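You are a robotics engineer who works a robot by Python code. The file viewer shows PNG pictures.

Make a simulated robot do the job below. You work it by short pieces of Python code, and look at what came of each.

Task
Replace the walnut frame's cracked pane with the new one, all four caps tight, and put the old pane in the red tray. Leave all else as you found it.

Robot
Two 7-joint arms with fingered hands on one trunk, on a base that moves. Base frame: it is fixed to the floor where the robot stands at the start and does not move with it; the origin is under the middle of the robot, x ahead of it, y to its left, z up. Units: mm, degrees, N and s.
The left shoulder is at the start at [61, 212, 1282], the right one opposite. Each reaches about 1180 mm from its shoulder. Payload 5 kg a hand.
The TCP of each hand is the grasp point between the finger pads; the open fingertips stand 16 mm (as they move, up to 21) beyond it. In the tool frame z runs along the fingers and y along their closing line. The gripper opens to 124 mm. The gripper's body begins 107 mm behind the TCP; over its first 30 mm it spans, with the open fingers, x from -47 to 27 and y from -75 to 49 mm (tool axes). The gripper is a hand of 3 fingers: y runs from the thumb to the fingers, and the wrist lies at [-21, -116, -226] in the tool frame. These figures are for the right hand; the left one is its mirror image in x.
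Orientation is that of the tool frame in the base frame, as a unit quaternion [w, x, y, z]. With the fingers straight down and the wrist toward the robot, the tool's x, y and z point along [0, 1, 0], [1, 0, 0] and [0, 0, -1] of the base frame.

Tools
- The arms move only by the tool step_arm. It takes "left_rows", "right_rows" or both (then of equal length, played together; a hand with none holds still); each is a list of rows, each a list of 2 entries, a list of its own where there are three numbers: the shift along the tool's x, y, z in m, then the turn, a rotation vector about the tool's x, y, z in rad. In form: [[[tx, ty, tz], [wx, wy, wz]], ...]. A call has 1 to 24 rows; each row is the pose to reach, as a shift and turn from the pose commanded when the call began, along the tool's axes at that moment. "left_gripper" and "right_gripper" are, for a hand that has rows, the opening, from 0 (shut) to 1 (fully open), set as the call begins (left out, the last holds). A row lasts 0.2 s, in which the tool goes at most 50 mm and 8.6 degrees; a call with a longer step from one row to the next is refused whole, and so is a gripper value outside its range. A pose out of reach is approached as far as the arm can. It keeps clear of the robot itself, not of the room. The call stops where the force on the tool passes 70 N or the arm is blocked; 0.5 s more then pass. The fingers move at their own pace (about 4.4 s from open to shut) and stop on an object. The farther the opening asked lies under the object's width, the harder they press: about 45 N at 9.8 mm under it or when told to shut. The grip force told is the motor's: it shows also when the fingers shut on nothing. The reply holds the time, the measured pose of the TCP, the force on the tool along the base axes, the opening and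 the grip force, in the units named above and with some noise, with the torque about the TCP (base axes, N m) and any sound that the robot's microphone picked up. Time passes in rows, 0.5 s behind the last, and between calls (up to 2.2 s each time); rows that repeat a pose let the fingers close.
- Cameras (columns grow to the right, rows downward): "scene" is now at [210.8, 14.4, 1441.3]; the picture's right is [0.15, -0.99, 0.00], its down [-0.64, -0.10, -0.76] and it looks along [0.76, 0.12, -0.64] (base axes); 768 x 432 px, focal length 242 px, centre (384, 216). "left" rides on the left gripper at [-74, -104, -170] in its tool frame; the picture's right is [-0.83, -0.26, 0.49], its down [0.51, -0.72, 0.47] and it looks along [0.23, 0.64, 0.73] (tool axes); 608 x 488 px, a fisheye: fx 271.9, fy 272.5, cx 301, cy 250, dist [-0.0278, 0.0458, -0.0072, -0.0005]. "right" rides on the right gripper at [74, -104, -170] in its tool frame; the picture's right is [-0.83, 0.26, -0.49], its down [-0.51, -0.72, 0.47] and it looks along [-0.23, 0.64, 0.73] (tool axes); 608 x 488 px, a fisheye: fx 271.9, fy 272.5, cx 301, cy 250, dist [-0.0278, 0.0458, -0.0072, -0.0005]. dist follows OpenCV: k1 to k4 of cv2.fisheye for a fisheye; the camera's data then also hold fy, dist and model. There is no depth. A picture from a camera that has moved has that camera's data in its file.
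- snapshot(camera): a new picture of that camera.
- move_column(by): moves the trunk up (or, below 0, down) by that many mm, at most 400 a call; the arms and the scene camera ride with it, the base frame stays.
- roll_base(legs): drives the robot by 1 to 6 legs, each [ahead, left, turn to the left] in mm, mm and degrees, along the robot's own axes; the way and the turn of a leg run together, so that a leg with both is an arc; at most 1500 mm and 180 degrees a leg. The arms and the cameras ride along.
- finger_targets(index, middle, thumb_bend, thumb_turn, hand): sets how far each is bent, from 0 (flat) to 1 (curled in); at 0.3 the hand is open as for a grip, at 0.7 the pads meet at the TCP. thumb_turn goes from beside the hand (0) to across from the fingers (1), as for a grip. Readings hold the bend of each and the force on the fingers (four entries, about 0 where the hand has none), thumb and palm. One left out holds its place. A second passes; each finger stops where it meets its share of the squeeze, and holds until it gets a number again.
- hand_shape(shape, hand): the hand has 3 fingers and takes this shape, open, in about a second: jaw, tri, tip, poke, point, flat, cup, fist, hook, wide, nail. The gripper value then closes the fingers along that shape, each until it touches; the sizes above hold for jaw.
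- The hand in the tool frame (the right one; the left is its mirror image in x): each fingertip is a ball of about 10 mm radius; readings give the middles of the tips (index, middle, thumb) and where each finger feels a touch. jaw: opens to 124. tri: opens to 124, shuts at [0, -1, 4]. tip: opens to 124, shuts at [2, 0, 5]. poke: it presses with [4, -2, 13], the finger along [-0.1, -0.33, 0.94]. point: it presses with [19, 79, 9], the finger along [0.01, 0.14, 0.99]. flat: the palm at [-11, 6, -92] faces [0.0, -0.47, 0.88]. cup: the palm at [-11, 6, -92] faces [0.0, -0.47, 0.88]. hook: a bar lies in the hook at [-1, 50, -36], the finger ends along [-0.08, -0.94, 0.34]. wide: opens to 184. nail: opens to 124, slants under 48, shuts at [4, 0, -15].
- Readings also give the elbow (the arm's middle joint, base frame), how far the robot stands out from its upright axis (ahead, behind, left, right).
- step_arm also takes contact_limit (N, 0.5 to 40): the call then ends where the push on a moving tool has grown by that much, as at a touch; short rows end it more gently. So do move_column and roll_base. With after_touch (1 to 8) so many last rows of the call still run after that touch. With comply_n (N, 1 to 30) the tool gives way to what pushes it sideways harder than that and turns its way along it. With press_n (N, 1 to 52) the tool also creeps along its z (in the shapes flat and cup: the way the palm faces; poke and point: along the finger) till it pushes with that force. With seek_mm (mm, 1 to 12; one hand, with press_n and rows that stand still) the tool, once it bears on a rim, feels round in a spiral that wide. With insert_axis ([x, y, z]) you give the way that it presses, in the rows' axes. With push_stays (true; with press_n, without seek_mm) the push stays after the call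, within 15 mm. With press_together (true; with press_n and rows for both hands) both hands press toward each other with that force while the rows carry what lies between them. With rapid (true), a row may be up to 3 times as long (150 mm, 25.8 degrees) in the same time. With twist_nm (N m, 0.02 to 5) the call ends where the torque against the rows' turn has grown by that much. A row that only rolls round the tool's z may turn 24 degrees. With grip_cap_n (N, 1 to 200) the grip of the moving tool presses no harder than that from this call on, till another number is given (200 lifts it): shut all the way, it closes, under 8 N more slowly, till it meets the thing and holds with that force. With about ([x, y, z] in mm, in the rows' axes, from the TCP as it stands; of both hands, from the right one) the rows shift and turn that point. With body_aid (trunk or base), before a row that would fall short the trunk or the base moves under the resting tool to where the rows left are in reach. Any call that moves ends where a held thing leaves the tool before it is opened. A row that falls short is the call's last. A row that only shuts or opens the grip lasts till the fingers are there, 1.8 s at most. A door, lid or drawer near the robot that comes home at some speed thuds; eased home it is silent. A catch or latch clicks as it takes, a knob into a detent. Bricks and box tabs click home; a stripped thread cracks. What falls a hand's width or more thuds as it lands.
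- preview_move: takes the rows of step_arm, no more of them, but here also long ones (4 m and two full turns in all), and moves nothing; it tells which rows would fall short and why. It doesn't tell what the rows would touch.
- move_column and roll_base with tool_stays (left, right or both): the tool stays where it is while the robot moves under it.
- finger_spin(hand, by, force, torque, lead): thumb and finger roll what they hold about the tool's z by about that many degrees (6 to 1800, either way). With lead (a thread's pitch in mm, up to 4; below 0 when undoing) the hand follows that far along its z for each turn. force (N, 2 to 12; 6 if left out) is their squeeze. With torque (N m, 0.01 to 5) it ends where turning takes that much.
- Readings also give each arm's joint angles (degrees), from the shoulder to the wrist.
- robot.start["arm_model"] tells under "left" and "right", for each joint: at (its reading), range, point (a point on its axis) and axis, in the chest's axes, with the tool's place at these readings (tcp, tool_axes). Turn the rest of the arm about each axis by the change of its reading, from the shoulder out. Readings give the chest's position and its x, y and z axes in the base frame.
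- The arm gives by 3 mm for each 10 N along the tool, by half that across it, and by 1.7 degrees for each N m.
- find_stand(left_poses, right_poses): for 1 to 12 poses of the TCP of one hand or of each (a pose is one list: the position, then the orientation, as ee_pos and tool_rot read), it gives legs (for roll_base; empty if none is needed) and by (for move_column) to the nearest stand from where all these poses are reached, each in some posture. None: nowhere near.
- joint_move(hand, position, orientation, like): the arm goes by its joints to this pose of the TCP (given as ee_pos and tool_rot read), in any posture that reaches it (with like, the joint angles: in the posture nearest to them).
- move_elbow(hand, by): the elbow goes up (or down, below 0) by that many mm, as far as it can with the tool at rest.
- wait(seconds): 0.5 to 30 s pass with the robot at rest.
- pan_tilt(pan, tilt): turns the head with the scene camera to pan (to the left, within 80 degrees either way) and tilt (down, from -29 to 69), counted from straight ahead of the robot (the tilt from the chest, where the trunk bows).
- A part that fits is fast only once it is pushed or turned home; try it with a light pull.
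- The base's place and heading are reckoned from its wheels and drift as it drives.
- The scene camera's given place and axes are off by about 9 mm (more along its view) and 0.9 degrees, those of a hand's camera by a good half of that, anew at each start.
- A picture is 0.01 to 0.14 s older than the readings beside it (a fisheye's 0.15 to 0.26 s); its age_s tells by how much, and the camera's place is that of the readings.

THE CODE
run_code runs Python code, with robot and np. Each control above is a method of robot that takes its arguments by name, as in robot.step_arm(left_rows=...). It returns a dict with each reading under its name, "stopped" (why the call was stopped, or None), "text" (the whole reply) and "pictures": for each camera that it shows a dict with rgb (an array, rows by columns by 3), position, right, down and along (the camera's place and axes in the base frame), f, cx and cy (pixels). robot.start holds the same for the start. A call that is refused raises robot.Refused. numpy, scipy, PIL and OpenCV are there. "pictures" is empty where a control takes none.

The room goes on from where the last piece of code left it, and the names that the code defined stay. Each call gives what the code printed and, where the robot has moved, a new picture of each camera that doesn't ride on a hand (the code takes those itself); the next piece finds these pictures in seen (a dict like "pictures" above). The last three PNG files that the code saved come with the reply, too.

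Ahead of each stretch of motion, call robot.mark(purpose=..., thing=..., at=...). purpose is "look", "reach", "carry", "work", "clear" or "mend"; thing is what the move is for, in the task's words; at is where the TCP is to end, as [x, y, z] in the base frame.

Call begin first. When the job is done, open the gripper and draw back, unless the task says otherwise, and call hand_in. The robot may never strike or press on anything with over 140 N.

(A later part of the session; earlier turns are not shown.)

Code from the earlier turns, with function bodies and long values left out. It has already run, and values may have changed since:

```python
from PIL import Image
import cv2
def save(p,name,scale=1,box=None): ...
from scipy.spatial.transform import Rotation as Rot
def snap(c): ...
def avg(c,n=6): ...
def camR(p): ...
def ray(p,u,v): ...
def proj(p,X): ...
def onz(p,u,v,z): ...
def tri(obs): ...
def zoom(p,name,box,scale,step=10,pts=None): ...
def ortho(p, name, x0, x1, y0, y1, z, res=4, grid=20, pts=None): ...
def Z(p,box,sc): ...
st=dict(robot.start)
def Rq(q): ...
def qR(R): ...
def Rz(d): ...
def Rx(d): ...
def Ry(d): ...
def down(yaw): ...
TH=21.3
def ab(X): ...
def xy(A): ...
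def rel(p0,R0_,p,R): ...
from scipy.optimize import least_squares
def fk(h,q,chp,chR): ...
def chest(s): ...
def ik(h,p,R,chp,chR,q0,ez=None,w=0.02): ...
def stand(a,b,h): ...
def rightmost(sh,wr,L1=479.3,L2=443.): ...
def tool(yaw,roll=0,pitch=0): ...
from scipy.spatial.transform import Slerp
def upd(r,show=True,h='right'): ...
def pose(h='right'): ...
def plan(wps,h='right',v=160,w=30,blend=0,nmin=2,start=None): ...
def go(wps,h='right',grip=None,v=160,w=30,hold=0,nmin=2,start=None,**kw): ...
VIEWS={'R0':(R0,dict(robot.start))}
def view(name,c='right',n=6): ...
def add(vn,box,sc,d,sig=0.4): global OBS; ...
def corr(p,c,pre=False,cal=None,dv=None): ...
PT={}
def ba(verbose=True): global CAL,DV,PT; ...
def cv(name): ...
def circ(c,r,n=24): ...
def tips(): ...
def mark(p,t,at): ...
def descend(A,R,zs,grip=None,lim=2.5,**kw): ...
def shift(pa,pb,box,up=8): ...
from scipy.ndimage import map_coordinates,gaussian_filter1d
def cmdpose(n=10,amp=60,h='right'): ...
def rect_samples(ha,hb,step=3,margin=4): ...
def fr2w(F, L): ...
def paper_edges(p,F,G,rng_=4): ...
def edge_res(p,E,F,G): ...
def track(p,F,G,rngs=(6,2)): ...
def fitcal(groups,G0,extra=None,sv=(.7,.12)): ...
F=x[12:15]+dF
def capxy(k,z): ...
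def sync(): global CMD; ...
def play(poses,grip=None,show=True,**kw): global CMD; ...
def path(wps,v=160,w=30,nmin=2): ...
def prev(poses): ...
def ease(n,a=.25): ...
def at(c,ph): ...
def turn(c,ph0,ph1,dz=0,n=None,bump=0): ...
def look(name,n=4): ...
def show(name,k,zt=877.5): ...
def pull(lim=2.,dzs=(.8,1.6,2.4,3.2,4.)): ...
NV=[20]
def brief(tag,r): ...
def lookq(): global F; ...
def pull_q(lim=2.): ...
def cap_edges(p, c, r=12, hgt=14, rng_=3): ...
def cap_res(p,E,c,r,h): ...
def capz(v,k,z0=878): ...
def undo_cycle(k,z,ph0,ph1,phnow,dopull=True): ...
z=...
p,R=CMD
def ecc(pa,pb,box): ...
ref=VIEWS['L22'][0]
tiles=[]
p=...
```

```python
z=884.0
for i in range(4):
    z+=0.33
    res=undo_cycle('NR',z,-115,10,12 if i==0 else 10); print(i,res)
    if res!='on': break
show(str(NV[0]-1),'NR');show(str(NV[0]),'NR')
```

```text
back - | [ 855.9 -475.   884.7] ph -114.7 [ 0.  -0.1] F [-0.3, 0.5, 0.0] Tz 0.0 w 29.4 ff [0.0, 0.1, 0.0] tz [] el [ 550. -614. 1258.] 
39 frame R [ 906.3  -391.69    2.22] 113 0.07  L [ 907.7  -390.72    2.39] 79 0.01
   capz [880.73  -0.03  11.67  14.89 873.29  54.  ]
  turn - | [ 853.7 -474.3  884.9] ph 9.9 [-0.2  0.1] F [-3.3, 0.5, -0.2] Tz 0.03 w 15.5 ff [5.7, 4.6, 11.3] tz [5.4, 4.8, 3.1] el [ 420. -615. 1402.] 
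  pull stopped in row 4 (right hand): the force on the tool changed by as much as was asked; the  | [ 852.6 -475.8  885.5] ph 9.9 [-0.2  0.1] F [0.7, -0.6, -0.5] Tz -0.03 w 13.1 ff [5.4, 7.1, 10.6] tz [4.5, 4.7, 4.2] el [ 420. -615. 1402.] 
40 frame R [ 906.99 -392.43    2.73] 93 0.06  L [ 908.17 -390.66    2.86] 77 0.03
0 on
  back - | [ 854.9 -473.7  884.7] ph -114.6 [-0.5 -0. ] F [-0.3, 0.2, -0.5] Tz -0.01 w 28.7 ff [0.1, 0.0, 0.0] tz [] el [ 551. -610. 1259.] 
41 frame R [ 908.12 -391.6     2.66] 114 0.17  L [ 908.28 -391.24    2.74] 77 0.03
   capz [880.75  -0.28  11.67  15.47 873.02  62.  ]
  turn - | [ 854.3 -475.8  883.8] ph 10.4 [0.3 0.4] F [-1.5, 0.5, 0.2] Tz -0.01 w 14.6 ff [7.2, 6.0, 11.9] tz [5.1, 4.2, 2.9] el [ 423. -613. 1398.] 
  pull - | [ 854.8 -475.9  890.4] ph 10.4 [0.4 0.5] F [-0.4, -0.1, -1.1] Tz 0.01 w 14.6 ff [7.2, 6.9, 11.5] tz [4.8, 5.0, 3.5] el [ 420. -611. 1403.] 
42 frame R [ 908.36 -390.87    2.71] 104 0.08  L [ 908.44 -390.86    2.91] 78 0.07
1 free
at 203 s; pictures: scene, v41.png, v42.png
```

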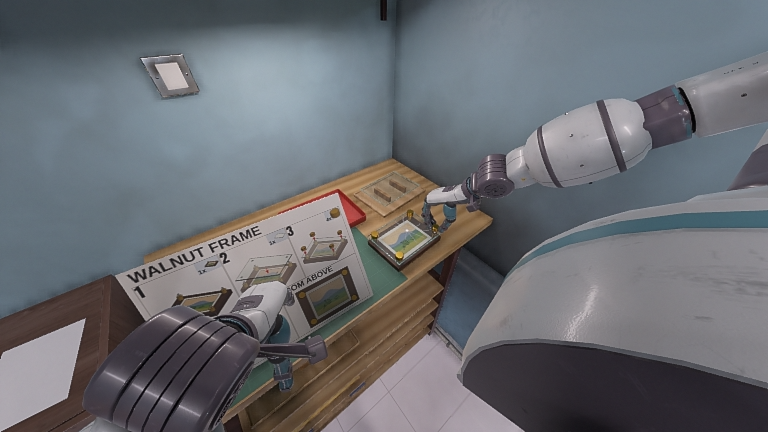

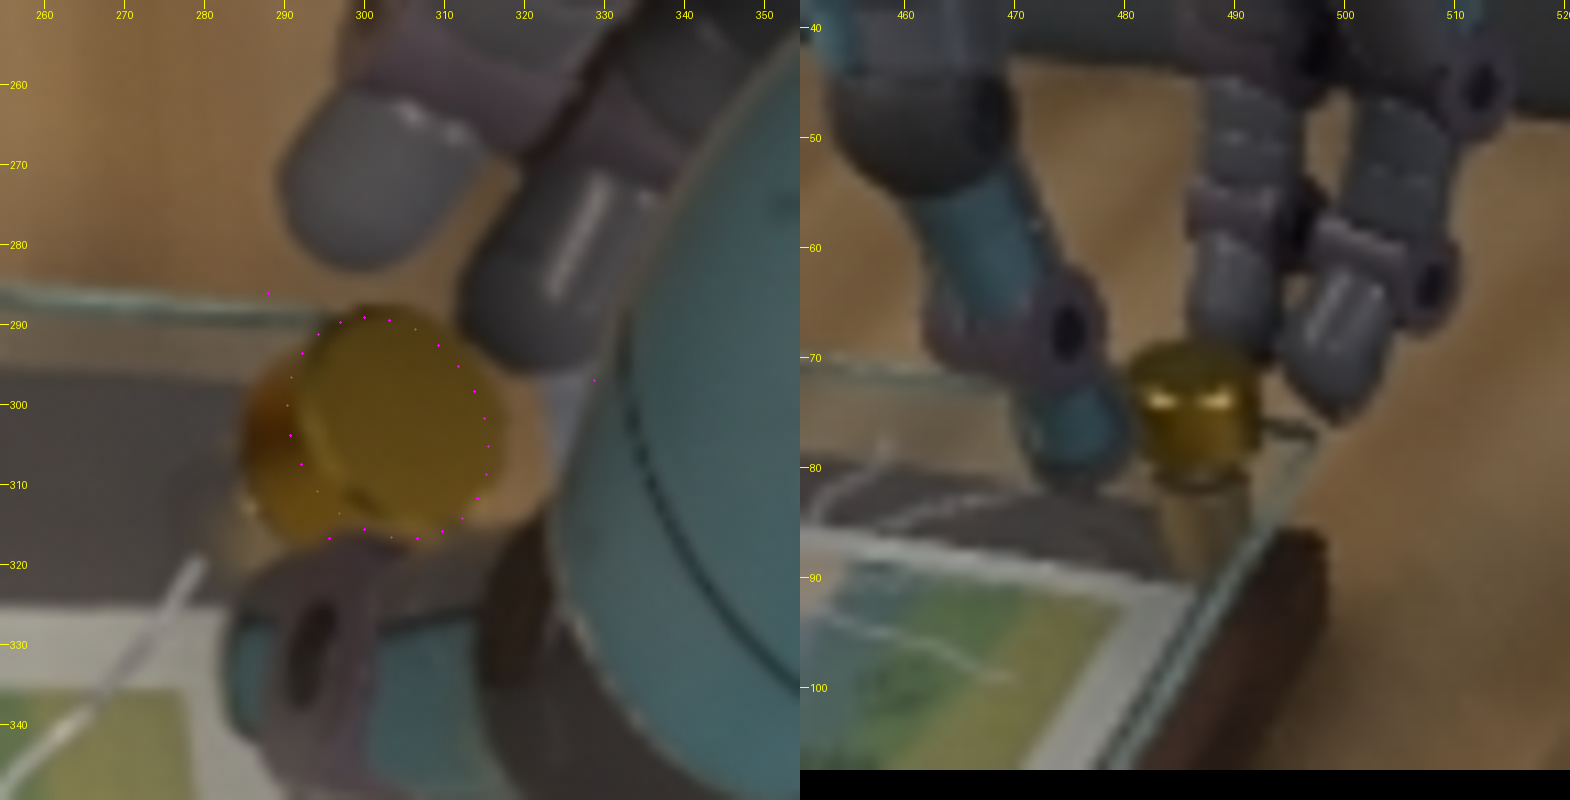

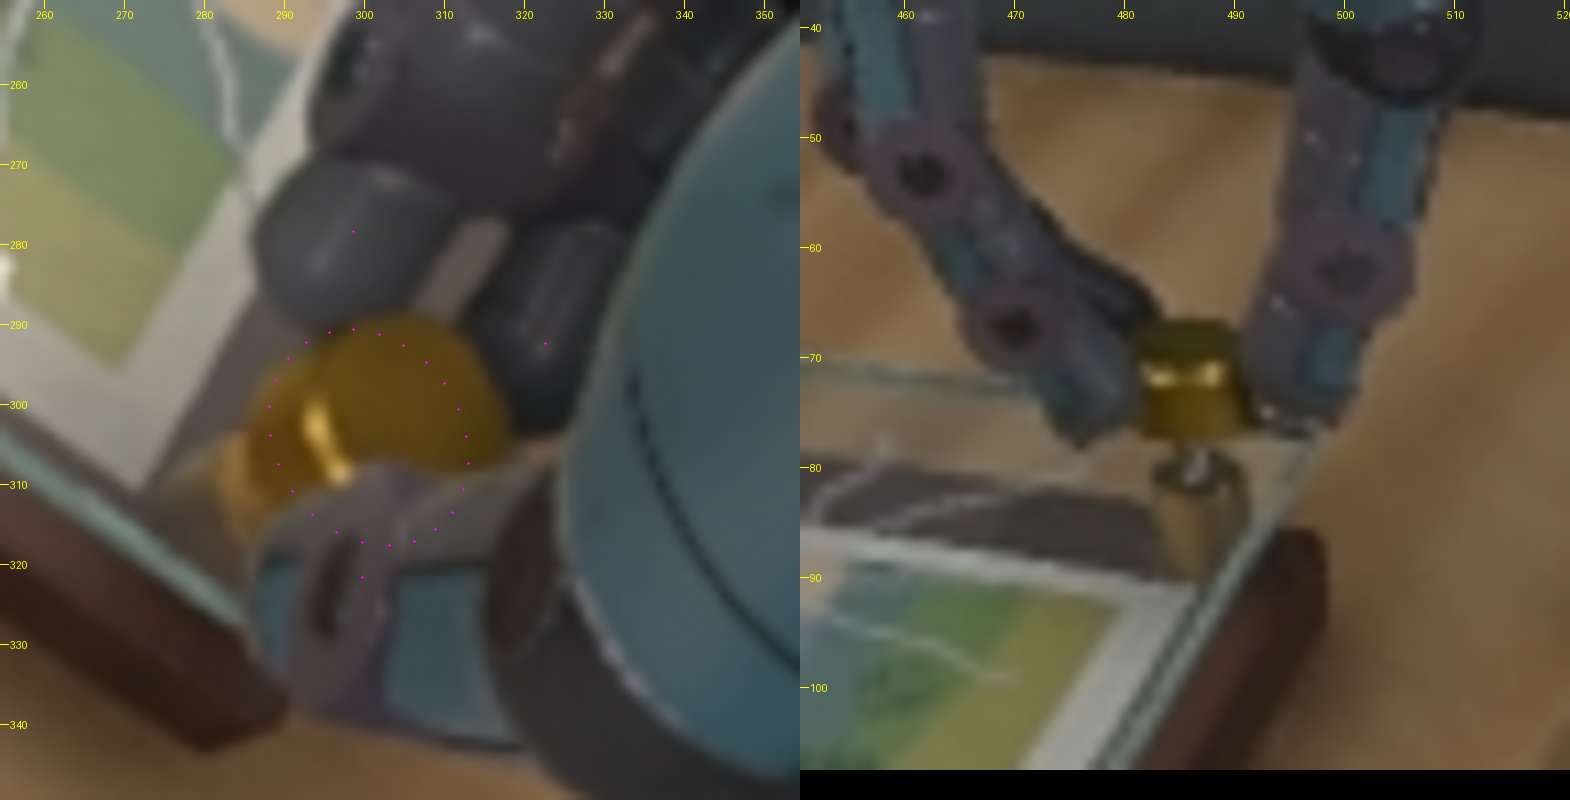

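```python
PARK={'NR':(860,-550),'FR':(975,-550),'NL':(860,-600),'FL':(975,-600)}
def park(k,name,ph):
    a,b=PARK[k]; p,R=CMD; A=ab(p); R1_=down(TH+ph)
    mark('carry',name+' cap',xy([a,b,839]))
    Rm=Slerp([0,1],Rot.from_matrix([R,R1_]))
    ps=path([(xy([A[0],A[1],903]),R),(xy([A[0]+(a-A[0])*.25,A[1]+(b-A[1])*.25,920]),Rm(.25).as_matrix()),(xy([a,b+12,912]),Rm(.9).as_matrix()),(xy([a,b,880]),R1_),(xy([a,b,848]),R1_)],v=120)
    brief('carry',play(ps,show=False))
    r=play([(xy([a,b,z]),R1_) for z in (845,843,841.5,840,839,838,837,836,835,834,833)],contact_limit=2,show=False); brief('set',r)
    return r
r=park('NR','near right',-10)
view('R43');view('L43','left')
zoom(cv('R43'),'a.png',(150,150,370,370),5,pts=tips());zoom(cv('L43'),'b.png',(450,35,530,115),10)
```

```text
carry - | [ 860.8 -549.6  847.4] ph -9.5 [0.5 0.6] F [0.3, -0.2, -0.4] Tz 0.0 w 14.6 ff [7.4, 6.4, 11.4] tz [4.6, 5.1, 2.8] el [ 412. -619. 1359.] 
  set stopped in row 10 (right hand): the force on the tool changed by as much as was asked; the | [ 861.1 -549.9  836.6] ph -9.5 [0.5 0.5] F [0.1, -0.3, 0.9] Tz -0.02 w 14.7 ff [7.7, 6.4, 11.7] tz [6.0, 4.9, 3.1] el [ 417. -625. 1352.]
at 208 s; pictures: scene, a.png, b.png
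```

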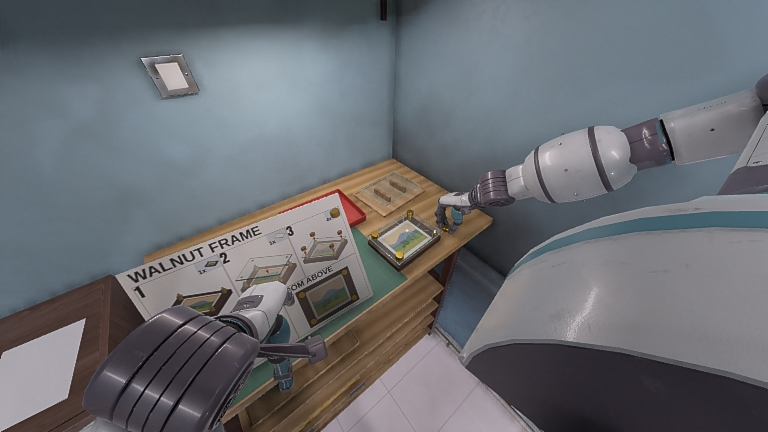

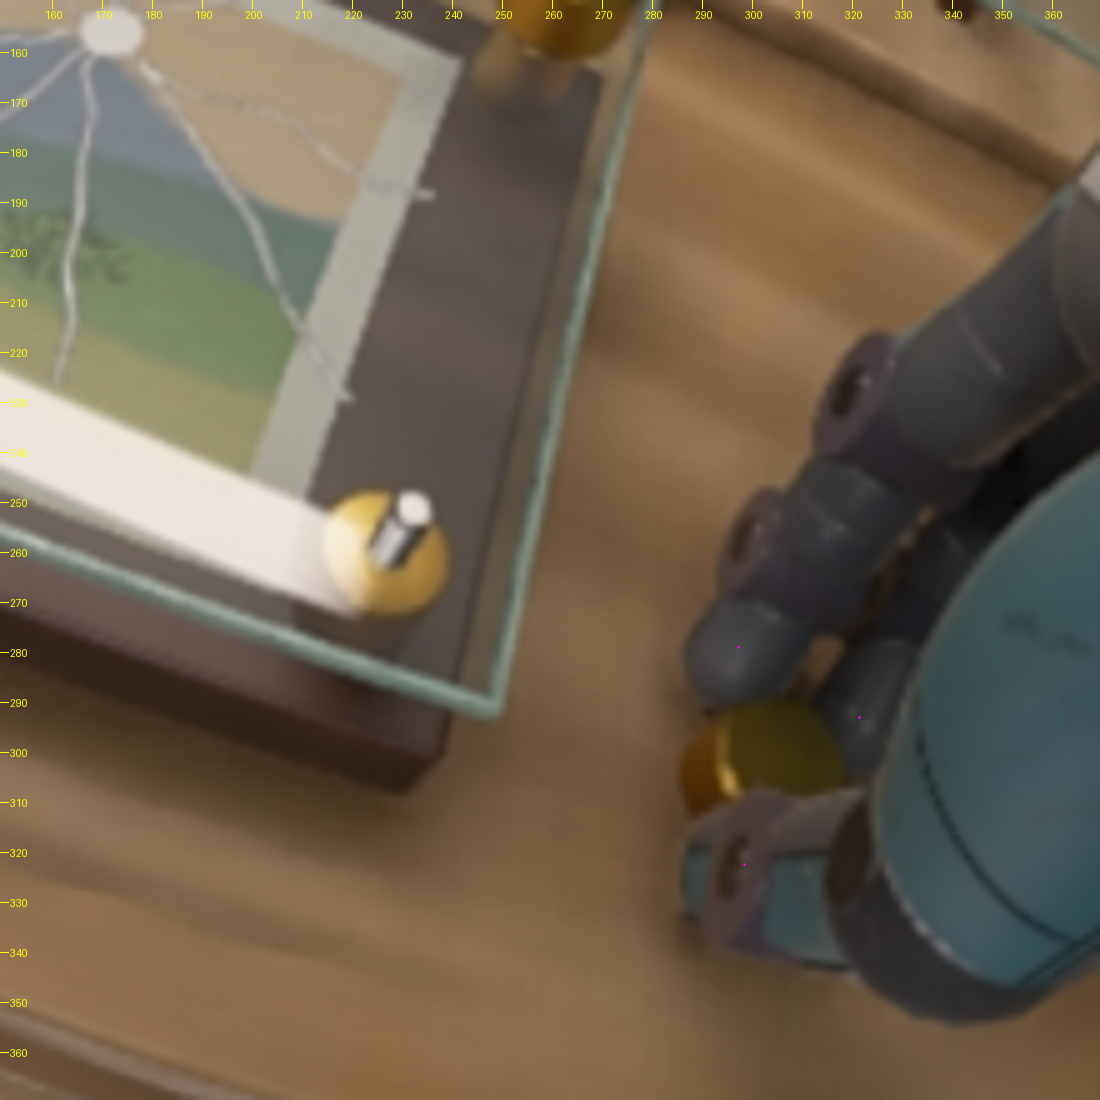

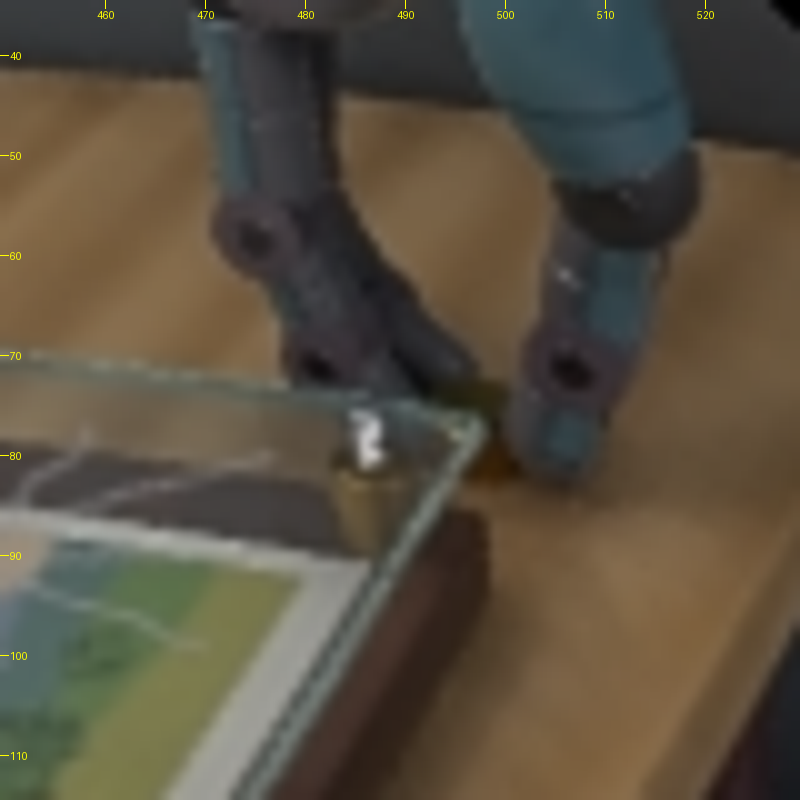

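```python
PARKED={'NR':(pose(),CMD)}
def leave_to(k,name,ph,zc=881.3,over=896):
    p,R=CMD; c=capxy(k,over); pe,Re=at(c,ph); Rm=Slerp([0,1],Rot.from_matrix([R,Re]))
    mark('reach',name+' cap',capxy(k,zc))
    mid=lambda s,z:(np.r_[(p+(pe-p)*s)[:2],z],Rm(s).as_matrix())
    ps=[CMD]+path([mid(0,868),mid(.2,908),mid(.85,912),(pe,Re)],v=150,w=39)
    return ps
ps=leave_to('FR','far right',-110); print(len(ps),prev(ps))
brief('over',play(ps,grip=33/124,show=False))
n=lookq(); print(capz('R'+n,'FR',876.5)); show(n,'FR',876.5)
print(prev(turn(capxy('FR',896),-110,10)))
```

```text
20 every row is in reach
  over - | [ 967.9 -466.8  896.8] ph -109.9 [0.6 0.1] F [-0.3, -0.6, 0.2] Tz -0.01 w 33.6 ff [0.1, 0.0, 0.1] tz [] el [ 624. -582. 1225.] 
43 frame R [ 906.96 -391.5     2.78] 118 0.14  L [ 908.11 -391.02    2.85] 61 0.04
[877.63  -1.14  11.59  14.13 870.56  62.  ]
every row is in reach
at 213 s; pictures: scene, v43.png
```

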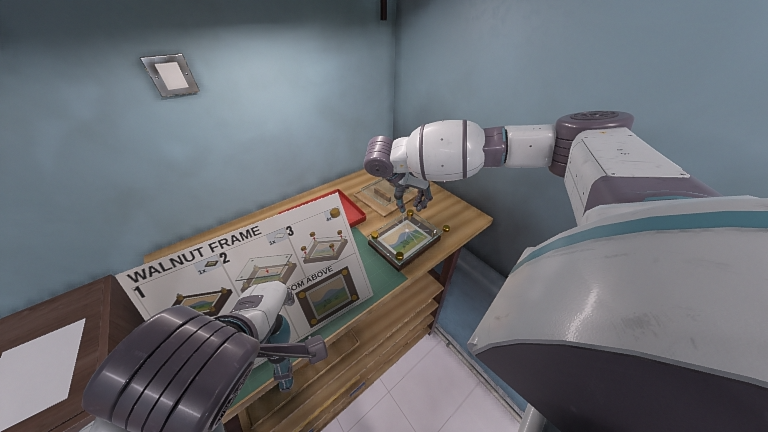

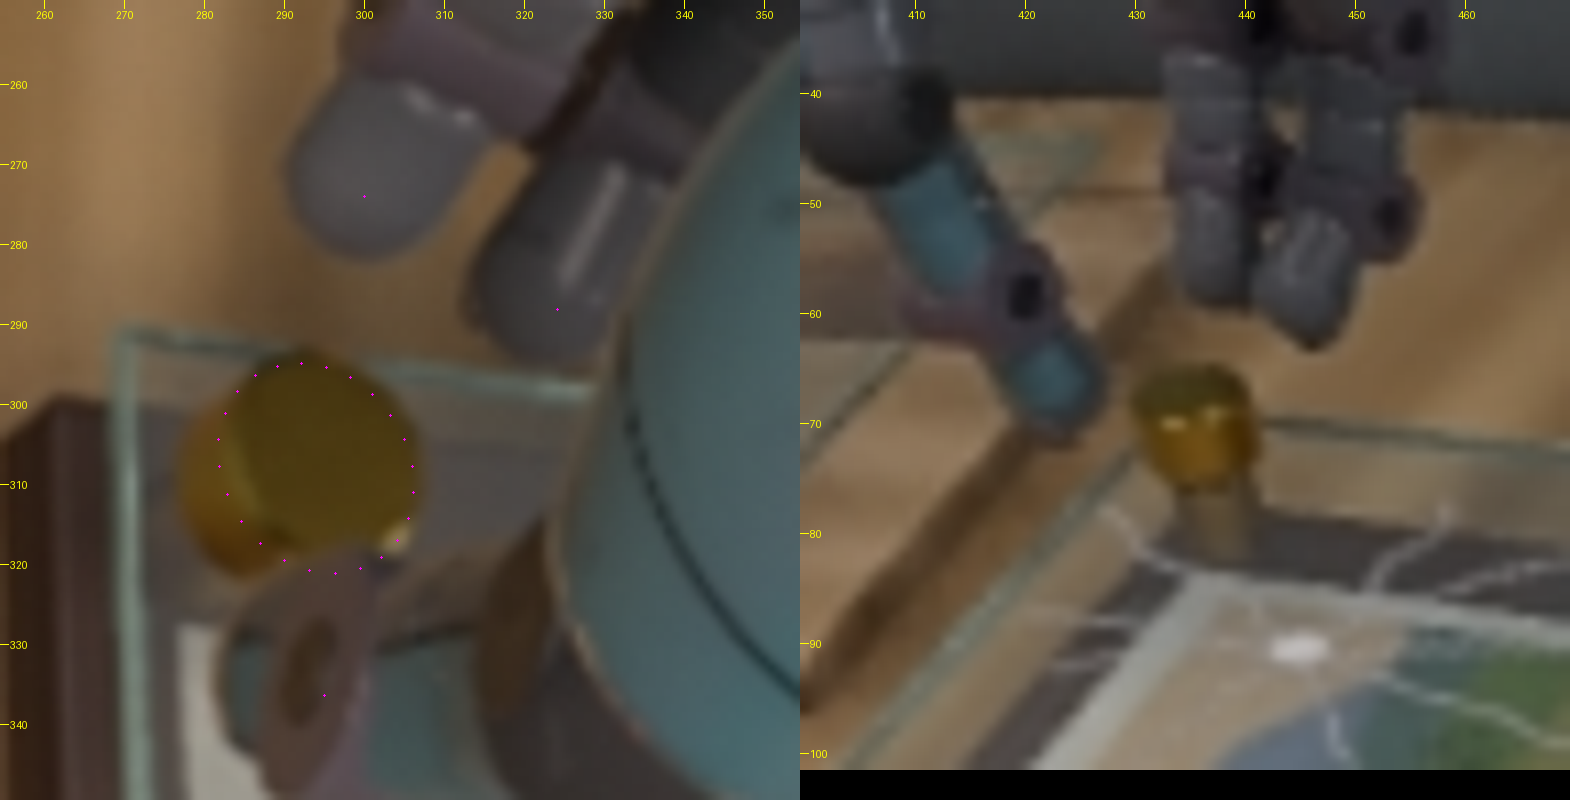

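```python
def lower_on(k,ph,z=881.0):
    c=capxy(k,z); ps=path([at(c,ph)],v=22)
    r=play(ps,contact_limit=3,show=False); brief('down',r); return r
lower_on('FR',-110)
mark('work','far right cap',capxy('FR',886))
z=881.3; tot=0
res=undo_cycle('FR',z,-110,10,None,False); tot+=120
z+=.33
res=undo_cycle('FR',z,-110,10,10,False); tot+=120
show(str(NV[0]),'FR'); print(st['right_joint angles'])
```

```text
down - | [ 969.8 -468.3  880.2] ph -110.4 [0.  0.2] F [-1.1, -0.5, 0.3] Tz -0.01 w 33.6 ff [0.0, 0.1, 0.0] tz [] el [ 623. -580. 1220.] 
  turn - | [ 968.  -470.7  882.4] ph 9.9 [0.  0.2] F [-2.8, 1.8, 0.2] Tz -0.01 w 17.2 ff [6.4, 3.7, 11.3] tz [4.9, 4.2, 3.1] el [ 480. -621. 1310.] 
44 frame R [ 908.86 -391.02    2.83] 155 0.21  L [ 908.35 -390.84    2.88] 73 0.05
  back - | [ 970.1 -469.7  880.9] ph -110.0 [0. 0.] F [0.3, 0.3, -0.1] Tz 0.0 w 30.6 ff [0.0, 0.0, 0.1] tz [] el [ 631. -581. 1218.] 
45 frame R [ 910.4  -391.12    1.94] 109 0.1  L [ 907.92 -390.18    2.94] 52 0.05
   capz [877.42   0.43  11.32  15.07 869.89  59.  ]
  turn - | [ 968.4 -469.8  881.4] ph 10.0 [-0.1  0.2] F [-2.3, 0.8, -0.1] Tz -0.03 w 15.7 ff [5.5, 4.7, 9.4] tz [5.7, 4.3, 3.0] el [ 480. -622. 1308.] 
46 frame R [ 909.44 -391.74    3.04] 154 0.34  L [ 909.16 -391.22    3.24] 71 0.05
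[74.2, 98.6, -77.9, 110.0, -109.6, 27.7, -156.7]
at 232 s; pictures: scene, v46.png
```

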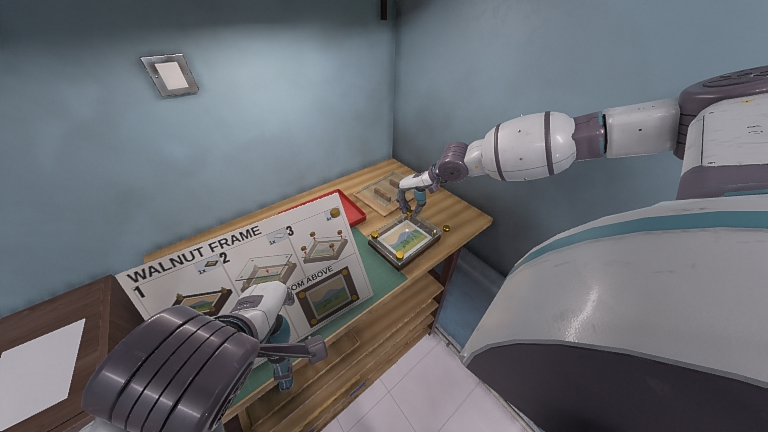

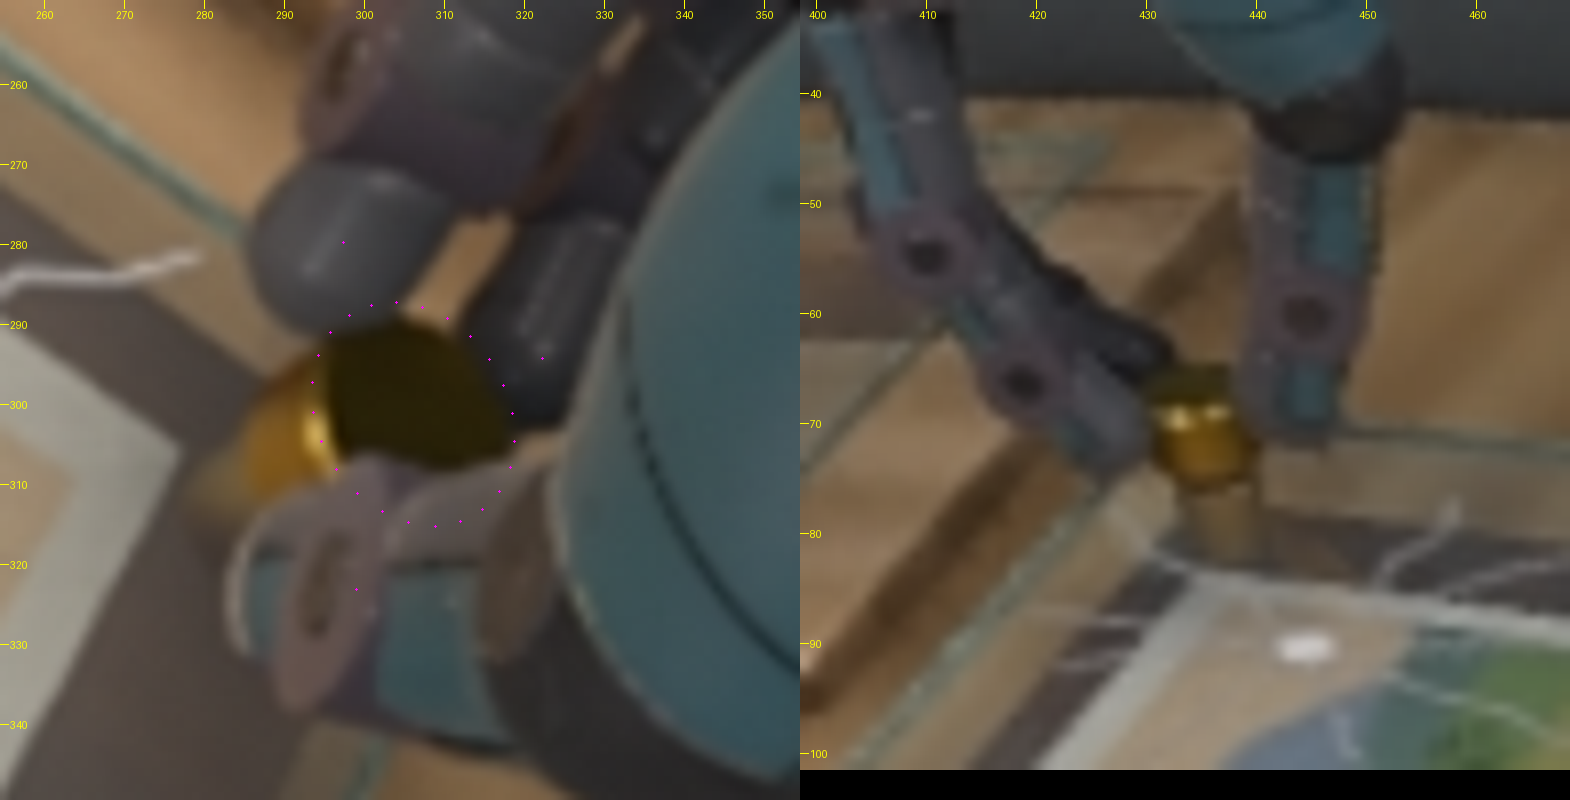

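```python
def unscrew(k,ph0,ph1,phnow,nmax=12):
    global z,tot
    for i in range(nmax):
        z=881.3+min(4.2,tot/360)*.9; Fb=F.copy()
        res=undo_cycle(k,z,ph0,ph1,phnow,tot+ph1-ph0>=1380); tot+=ph1-ph0; phnow=ph1
        print('==',tot,res)
        if res!='on' or np.abs(F-Fb).max()>3 or abs(st['right_torque'][2])>.12 or st['right_gripper_width']<10 or ab(st['right_elbow'])[1]<-645: break
    return res
res=unscrew('FR',-112,8,10)
show(str(NV[0]),'FR'); print(st['right_joint angles'])
```

```text
back - | [ 972.1 -469.5  882.3] ph -112.0 [0. 0.] F [0.8, 0.6, 0.6] Tz -0.03 w 29.6 ff [0.0, 0.0, 0.0] tz [] el [ 632. -580. 1214.] 
47 frame R [ 908.96 -391.61    3.01] 99 0.14  L [ 908.9  -391.3     3.23] 55 0.05
   capz [878.78  -0.24  11.55  14.68 871.44  59.  ]
  turn - | [ 970.2 -469.1  881.9] ph 7.5 [-0.2  0. ] F [-3.2, 1.0, 0.0] Tz 0.01 w 17.3 ff [4.0, 6.0, 10.5] tz [4.0, 4.0, 3.5] el [ 481. -622. 1312.] 
48 frame R [ 909.64 -391.93    3.75] 155 0.32  L [ 909.89 -391.36    3.56] 73 0.05
== 360 on
  back - | [ 972.8 -469.   882.9] ph -112.2 [-0.   0.1] F [-0.2, 0.4, 0.4] Tz -0.01 w 31.7 ff [0.0, 0.0, 0.1] tz [] el [ 629. -579. 1218.] 
49 frame R [ 911.   -391.94    2.96] 102 0.09  L [ 909.73 -391.4     3.54] 58 0.05
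   capz [878.17   0.14  11.25  15.16 870.59  65.  ]
  turn - | [ 969.3 -468.8  883.2] ph 7.5 [-0.1  0.1] F [-0.3, -0.8, -0.4] Tz -0.02 w 18.1 ff [2.4, 6.1, 7.1] tz [5.6, 3.7, 3.6] el [ 481. -623. 1306.] 
50 frame R [ 910.59 -393.34    3.9 ] 154 0.1  L [ 910.44 -391.58    3.88] 72 0.04
== 480 on
  back - | [ 973.3 -468.8  883.2] ph -112.1 [-0.1 -0.1] F [-0.1, -0.1, -0.1] Tz 0.0 w 29.5 ff [0.0, 0.1, 0.0] tz [] el [ 634. -577. 1212.] 
51 frame R [ 911.   -390.79    3.54] 96 0.11  L [ 910.1  -391.96    3.87] 56 0.04
   capz [878.67  -0.44  11.41  14.49 871.42  61.  ]
  turn - | [ 971.9 -469.7  884.1] ph 7.9 [-0.2  0.1] F [-3.5, -1.8, 2.6] Tz -0.04 w 14.6 ff [4.7, 5.8, 12.3] tz [4.9, 5.4, 3.9] el [ 484. -624. 1310.] 
52 frame R [ 909.53 -392.18    4.76] 155 0.32  L [ 910.6  -391.74    4.02] 70 0.04
== 600 on
  back - | [ 973.5 -468.3  883. ] ph -112.3 [-0.1 -0.2] F [0.5, -0.3, 0.6] Tz -0.02 w 29.3 ff [0.0, 0.0, 0.0] tz [] el [ 633. -580. 1213.] 
53 frame R [ 911.73 -392.29    2.96] 103 0.08  L [ 910.49 -391.18    3.98] 57 0.04
   capz [878.68   0.16  11.39  15.18 871.09  67.  ]
  turn - | [ 971.1 -469.   883.1] ph 7.6 [-0.2  0.3] F [-3.2, -0.8, -0.8] Tz -0.04 w 16.3 ff [4.3, 5.9, 11.9] tz [3.7, 5.0, 4.4] el [ 484. -626. 1309.] 
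54 frame R [ 910.42 -393.45    5.11] 154 0.25  L [ 910.88 -392.11    4.23] 69 0.04
== 720 on
  back - | [ 973.1 -468.7  884. ] ph -112.0 [-0.1 -0. ] F [-0.7, -0.8, 0.9] Tz -0.03 w 30.3 ff [0.1, 0.0, 0.1] tz [] el [ 630. -580. 1216.] 
55 frame R [ 911.03 -391.34    3.92] 101 0.12  L [ 910.98 -392.51    4.21] 58 0.02
   capz [879.52  -0.15  11.35  15.06 871.99  59.  ]
  turn - | [ 974.1 -469.8  883.3] ph 7.8 [-0.1 -0.1] F [-0.9, -0.8, 0.0] Tz -0.02 w 15.5 ff [3.8, 6.0, 8.7] tz [5.0, 5.3, 3.5] el [ 486. -622. 1308.] 
56 frame R [ 911.41 -393.48    5.35] 155 0.31  L [ 911.64 -392.09    4.58] 76 0.05
== 840 on
  back - | [ 975.8 -469.8  883.7] ph -112.1 [0. 0.] F [0.1, -0.4, 0.6] Tz -0.03 w 28.8 ff [0.0, 0.1, 0.0] tz [] el [ 630. -578. 1216.] 
57 frame R [ 912.03 -391.51    3.35] 102 0.06  L [ 911.62 -392.23    4.54] 59 0.05
   capz [879.8   -0.6   11.37  15.03 872.29  64.  ]
  turn - | [ 973.6 -469.1  883.3] ph 7.9 [ 0.2 -0. ] F [-0.2, 0.2, 0.3] Tz -0.02 w 16.3 ff [4.2, 5.8, 7.4] tz [5.1, 5.0, 2.7] el [ 488. -626. 1309.] 
58 frame R [ 911.54 -392.96    5.43] 154 0.14  L [ 912.35 -392.34    5.09] 76 0.06
== 960 on
  back - | [ 976.6 -467.2  883.9] ph -112.2 [0. 0.] F [-0.4, -0.7, 0.0] Tz -0.04 w 29.2 ff [0.1, 0.0, 0.0] tz [] el [ 631. -577. 1210.] 
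59 frame R [ 912.89 -393.3     5.08] 96 0.02  L [ 912.52 -392.12    5.05] 58 0.04
   capz [880.76  -0.62  11.24  16.1  872.71  61.  ]
  turn - | [ 974.8 -468.9  883.5] ph 7.8 [-0.1  0.1] F [-0.7, 0.9, -1.0] Tz 0.04 w 14.3 ff [6.5, 6.4, 11.2] tz [4.7, 4.6, 3.2] el [ 486. -625. 1308.] 
60 frame R [ 913.15 -393.16    5.88] 153 0.09  L [ 912.69 -392.      5.29] 75 0.04
== 1080 on
  back - | [ 978.2 -467.6  883.8] ph -112.1 [-0.1  0.1] F [1.1, 0.5, 0.3] Tz 0.03 w 30.6 ff [0.0, 0.0, 0.0] tz [] el [ 631. -574. 1213.] 
61 frame R [ 912.8  -393.04    4.83] 93 0.08  L [ 912.42 -392.42    5.2 ] 56 0.06
   capz [880.5   -0.5   11.37  15.19 872.9   64.  ]
  turn - | [ 976.  -468.7  882.9] ph 7.8 [-0.3 -0. ] F [-0.4, -0.2, 0.3] Tz -0.07 w 16.7 ff [5.1, 6.1, 10.5] tz [5.0, 4.9, 2.9] el [ 488. -622. 1309.] 
62 frame R [ 912.68 -394.52    6.28] 156 0.3  L [ 912.94 -391.93    5.42] 74 0.07
== 1200 on
  back - | [ 976.8 -468.4  884.3] ph -112.0 [-0.3  0.2] F [0.6, -0.6, -0.8] Tz 0.03 w 30.8 ff [0.0, 0.0, 0.0] tz [] el [ 634. -579. 1210.] 
63 frame R [ 911.91 -391.96    5.03] 102 0.14  L [ 912.94 -391.74    5.42] 60 0.04
   capz [880.86  -1.76  11.45  15.51 873.1   56.  ]
  turn - | [ 976.2 -467.5  884.4] ph 7.9 [0.1 0.2] F [-0.9, -0.5, 0.8] Tz -0.03 w 16.7 ff [4.3, 6.9, 10.7] tz [4.2, 4.8, 3.2] el [ 487. -621. 1308.] 
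64 frame R [ 912.47 -393.45    6.53] 156 0.09  L [ 913.59 -391.93    5.81] 72 0.05
== 1320 on
  back - | [ 978.9 -465.8  884.3] ph -112.2 [-0.1  0.1] F [0.0, -0.1, 0.7] Tz 0.0 w 29.4 ff [0.0, 0.1, 0.0] tz [] el [ 636. -575. 1210.] 
65 frame R [ 913.9  -391.41    5.1 ] 90 0.14  L [ 913.19 -391.99    5.84] 63 0.05
   capz [880.92   0.12  11.2   16.57 872.64  60.  ]
  turn - | [ 978.3 -467.6  885.3] ph 7.8 [ 0.2 -0. ] F [-0.9, -0.6, -0.1] Tz -0.05 w 15.9 ff [3.3, 5.3, 8.6] tz [4.8, 4.4, 4.1] el [ 488. -625. 1306.] 
  pull stopped in row 4 (right hand): the force on the tool changed by as much as was asked; the  | [ 978.4 -467.5  885.3] ph 7.8 [ 0.2 -0.1] F [-0.4, 0.5, -1.2] Tz -0.03 w 15.5 ff [3.7, 5.5, 8.2] tz [5.1, 5.4, 2.2] el [ 488. -625. 1306.] 
66 frame R [ 915.72 -392.36    6.34] 155 0.17  L [ 914.23 -391.36    6.41] 74 0.05
== 1440 on
  back - | [ 980.5 -466.2  886. ] ph -112.1 [ 0.  -0.3] F [0.2, 0.0, 0.1] Tz 0.02 w 28.8 ff [0.1, 0.0, 0.0] tz [] el [ 633. -573. 1206.] 
67 frame R [ 912.57 -391.08    6.12] 91 0.14  L [ 914.64 -392.04    6.31] 63 0.05
   capz [881.82  -1.51  11.42  15.67 873.99  56.  ]
  turn - | [ 977.9 -468.3  885.6] ph 8.3 [-0.3  0.5] F [0.6, -0.3, -0.7] Tz 0.04 w 16.6 ff [6.0, 6.3, 8.6] tz [4.8, 3.7, 4.3] el [ 489. -622. 1307.] 
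  pull - | [ 978.8 -466.4  890.3] ph 8.2 [-0.1  0.5] F [1.2, -0.3, 0.8] Tz -0.02 w 16.7 ff [6.3, 5.6, 8.2] tz [5.2, 4.1, 2.3] el [ 486. -624. 1311.] 
68 frame R [ 915.33 -392.14    6.61] 157 0.25  L [ 914.76 -391.59    6.59] 73 0.05
== 1560 free
[71.6, 98.0, -73.8, 109.9, -110.9, 30.0, -153.5]
at 360 s; pictures: scene, v68.png
```

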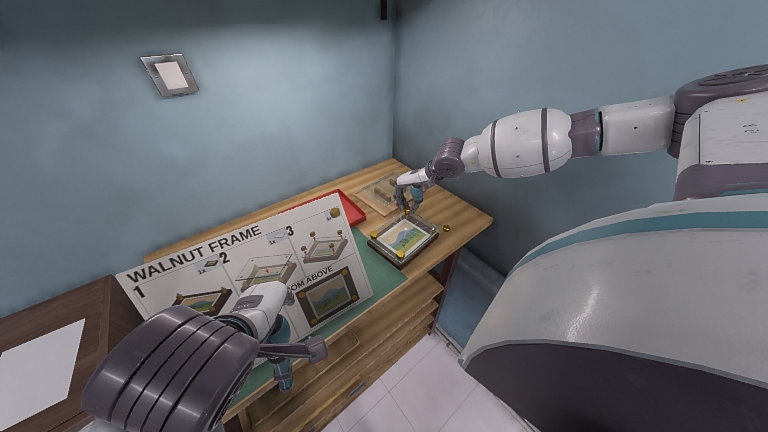

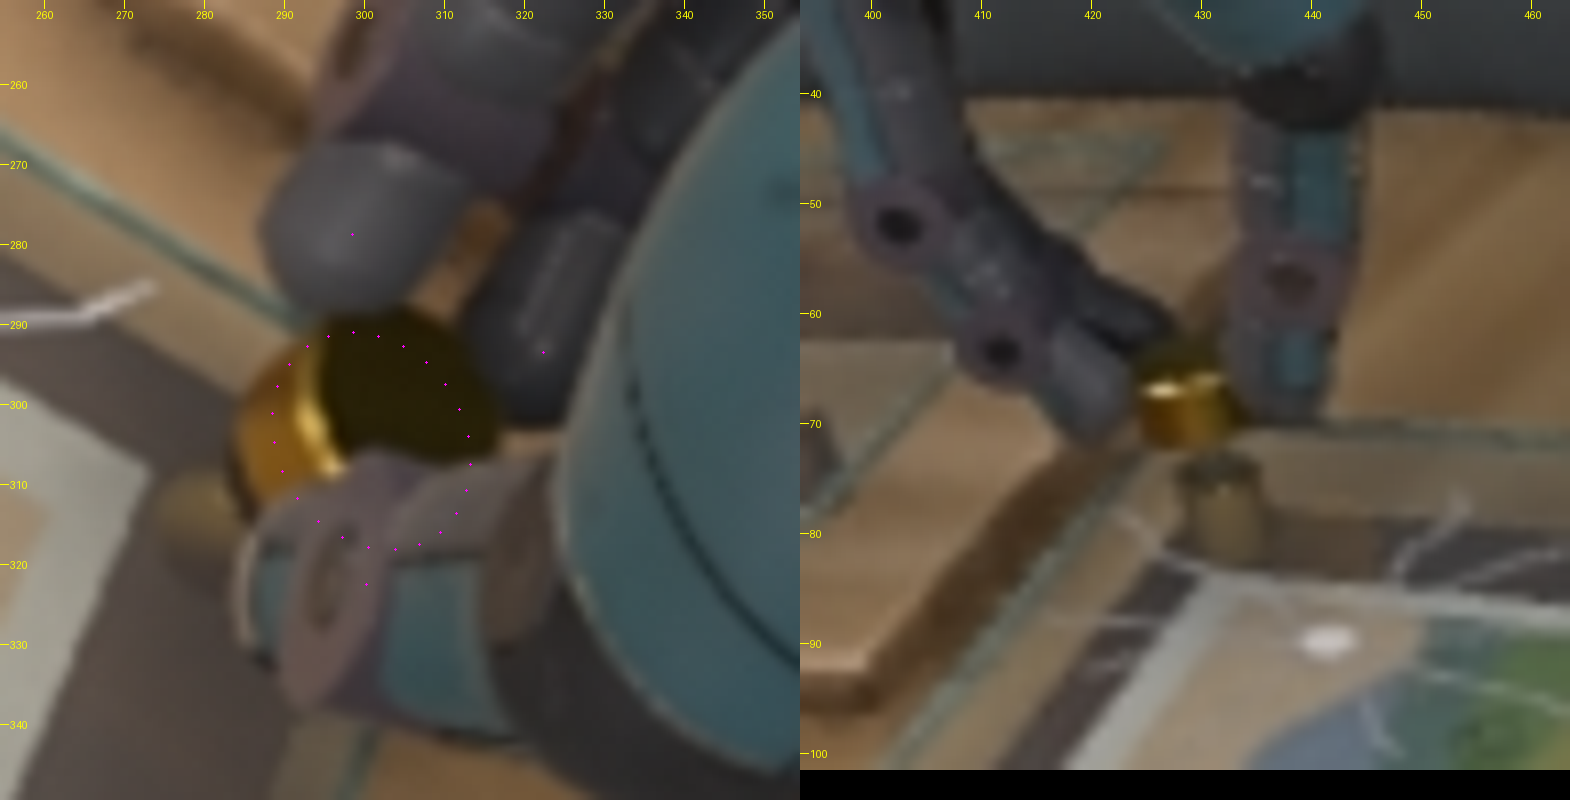

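```python
r=park('FR','far right',-10); PARKED['FR']=(pose(),CMD)
view('R69'); zoom(cv('R69'),'a.png',(150,150,370,370),5,pts=tips())
# clearance model to the card
cTR,cBR,cBL=ab(PT['cardTR']),ab(PT['cardBR']),ab(PT['cardBL'])
CARD=np.array([cBR+s*(cTR-cBR)+t*(cBL-cBR) for s in np.linspace(0,1,60) for t in np.linspace(0,1,85)])
def dcard(X): return np.linalg.norm(CARD-ab(X),axis=1).min()
def clear(p,R):
    return {k:round(dcard(p+R@np.array(v))) for k,v in dict(cam=[74,-104,-170],camback=[79,-117,-185],wr7=[-21,-116,-226+44],wr6=[-21,-116,-226],body=[0,0,-110],knuck=[0,45,-70]).items()}
print(fk('right',st['right_joint angles'],*chest(st))[2][4:]@pose()[1]-pose()[0]@pose()[1])
for k in ('NL','FL'):
    print(k,ab(capxy(k,882)))
    for ph in (-90,-75,-60,-45,-30,-20,-10,0): print('  ',ph,clear(*at(capxy(k,882),ph)))
```

```text
carry - | [ 973.9 -550.8  847.7] ph -9.9 [-0.4  0.3] F [0.6, -0.7, -1.0] Tz 0.02 w 14.9 ff [5.2, 4.5, 7.8] tz [4.8, 4.8, 4.1] el [ 485. -623. 1307.] 
  set stopped in row 10 (right hand): the force on the tool changed by as much as was asked; the | [ 975.1 -551.4  837.8] ph -9.9 [-0.4  0.3] F [0.3, 0.6, 1.3] Tz 0.02 w 14.6 ff [5.3, 4.6, 7.9] tz [5.5, 4.4, 4.4] el [ 490. -622. 1299.] 
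[[-135.39 -344.9  -384.44]
 [ -21.37 -116.95 -225.77]
 [ -21.39  -83.75 -181.93]]
NL [ 848.73 -316.68  882.  ]
   -90 {'cam': 25, 'camback': 27, 'wr7': 112, 'wr6': 134, 'body': 131, 'knuck': 168}
   -75 {'cam': 49, 'camback': 56, 'wr7': 137, 'wr6': 159, 'body': 131, 'knuck': 164}
   -60 {'cam': 78, 'camback': 88, 'wr7': 162, 'wr6': 184, 'body': 131, 'knuck': 159}
   -45 {'cam': 107, 'camback': 120, 'wr7': 185, 'wr6': 206, 'body': 131, 'knuck': 151}
   -30 {'cam': 134, 'camback': 149, 'wr7': 206, 'wr6': 226, 'body': 132, 'knuck': 141}
   -20 {'cam': 151, 'camback': 167, 'wr7': 218, 'wr6': 237, 'body': 132, 'knuck': 134}
   -10 {'cam': 168, 'camback': 185, 'wr7': 229, 'wr6': 248, 'body': 132, 'knuck': 127}
   0 {'cam': 184, 'camback': 201, 'wr7': 239, 'wr6': 257, 'body': 132, 'knuck': 119}
FL [ 961.97 -303.59  882.  ]
   -90 {'cam': 75, 'camback': 74, 'wr7': 14, 'wr6': 37, 'body': 110, 'knuck': 161}
   -75 {'cam': 48, 'camback': 41, 'wr7': 39, 'wr6': 61, 'body': 110, 'knuck': 163}
   -60 {'cam': 19, 'camback': 9, 'wr7': 63, 'wr6': 84, 'body': 110, 'knuck': 163}
   -45 {'cam': 10, 'camback': 23, 'wr7': 87, 'wr6': 107, 'body': 110, 'knuck': 161}
   -30 {'cam': 37, 'camback': 53, 'wr7': 112, 'wr6': 130, 'body': 110, 'knuck': 157}
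   -20 {'cam': 53, 'camback': 70, 'wr7': 127, 'wr6': 144, 'body': 111, 'knuck': 153}
   -10 {'cam': 69, 'camback': 86, 'wr7': 143, 'wr6': 158, 'body': 111, 'knuck': 149}
   0 {'cam': 85, 'camback': 102, 'wr7': 157, 'wr6': 171, 'body': 111, 'knuck': 143}
at 365 s; pictures: scene, a.png
```

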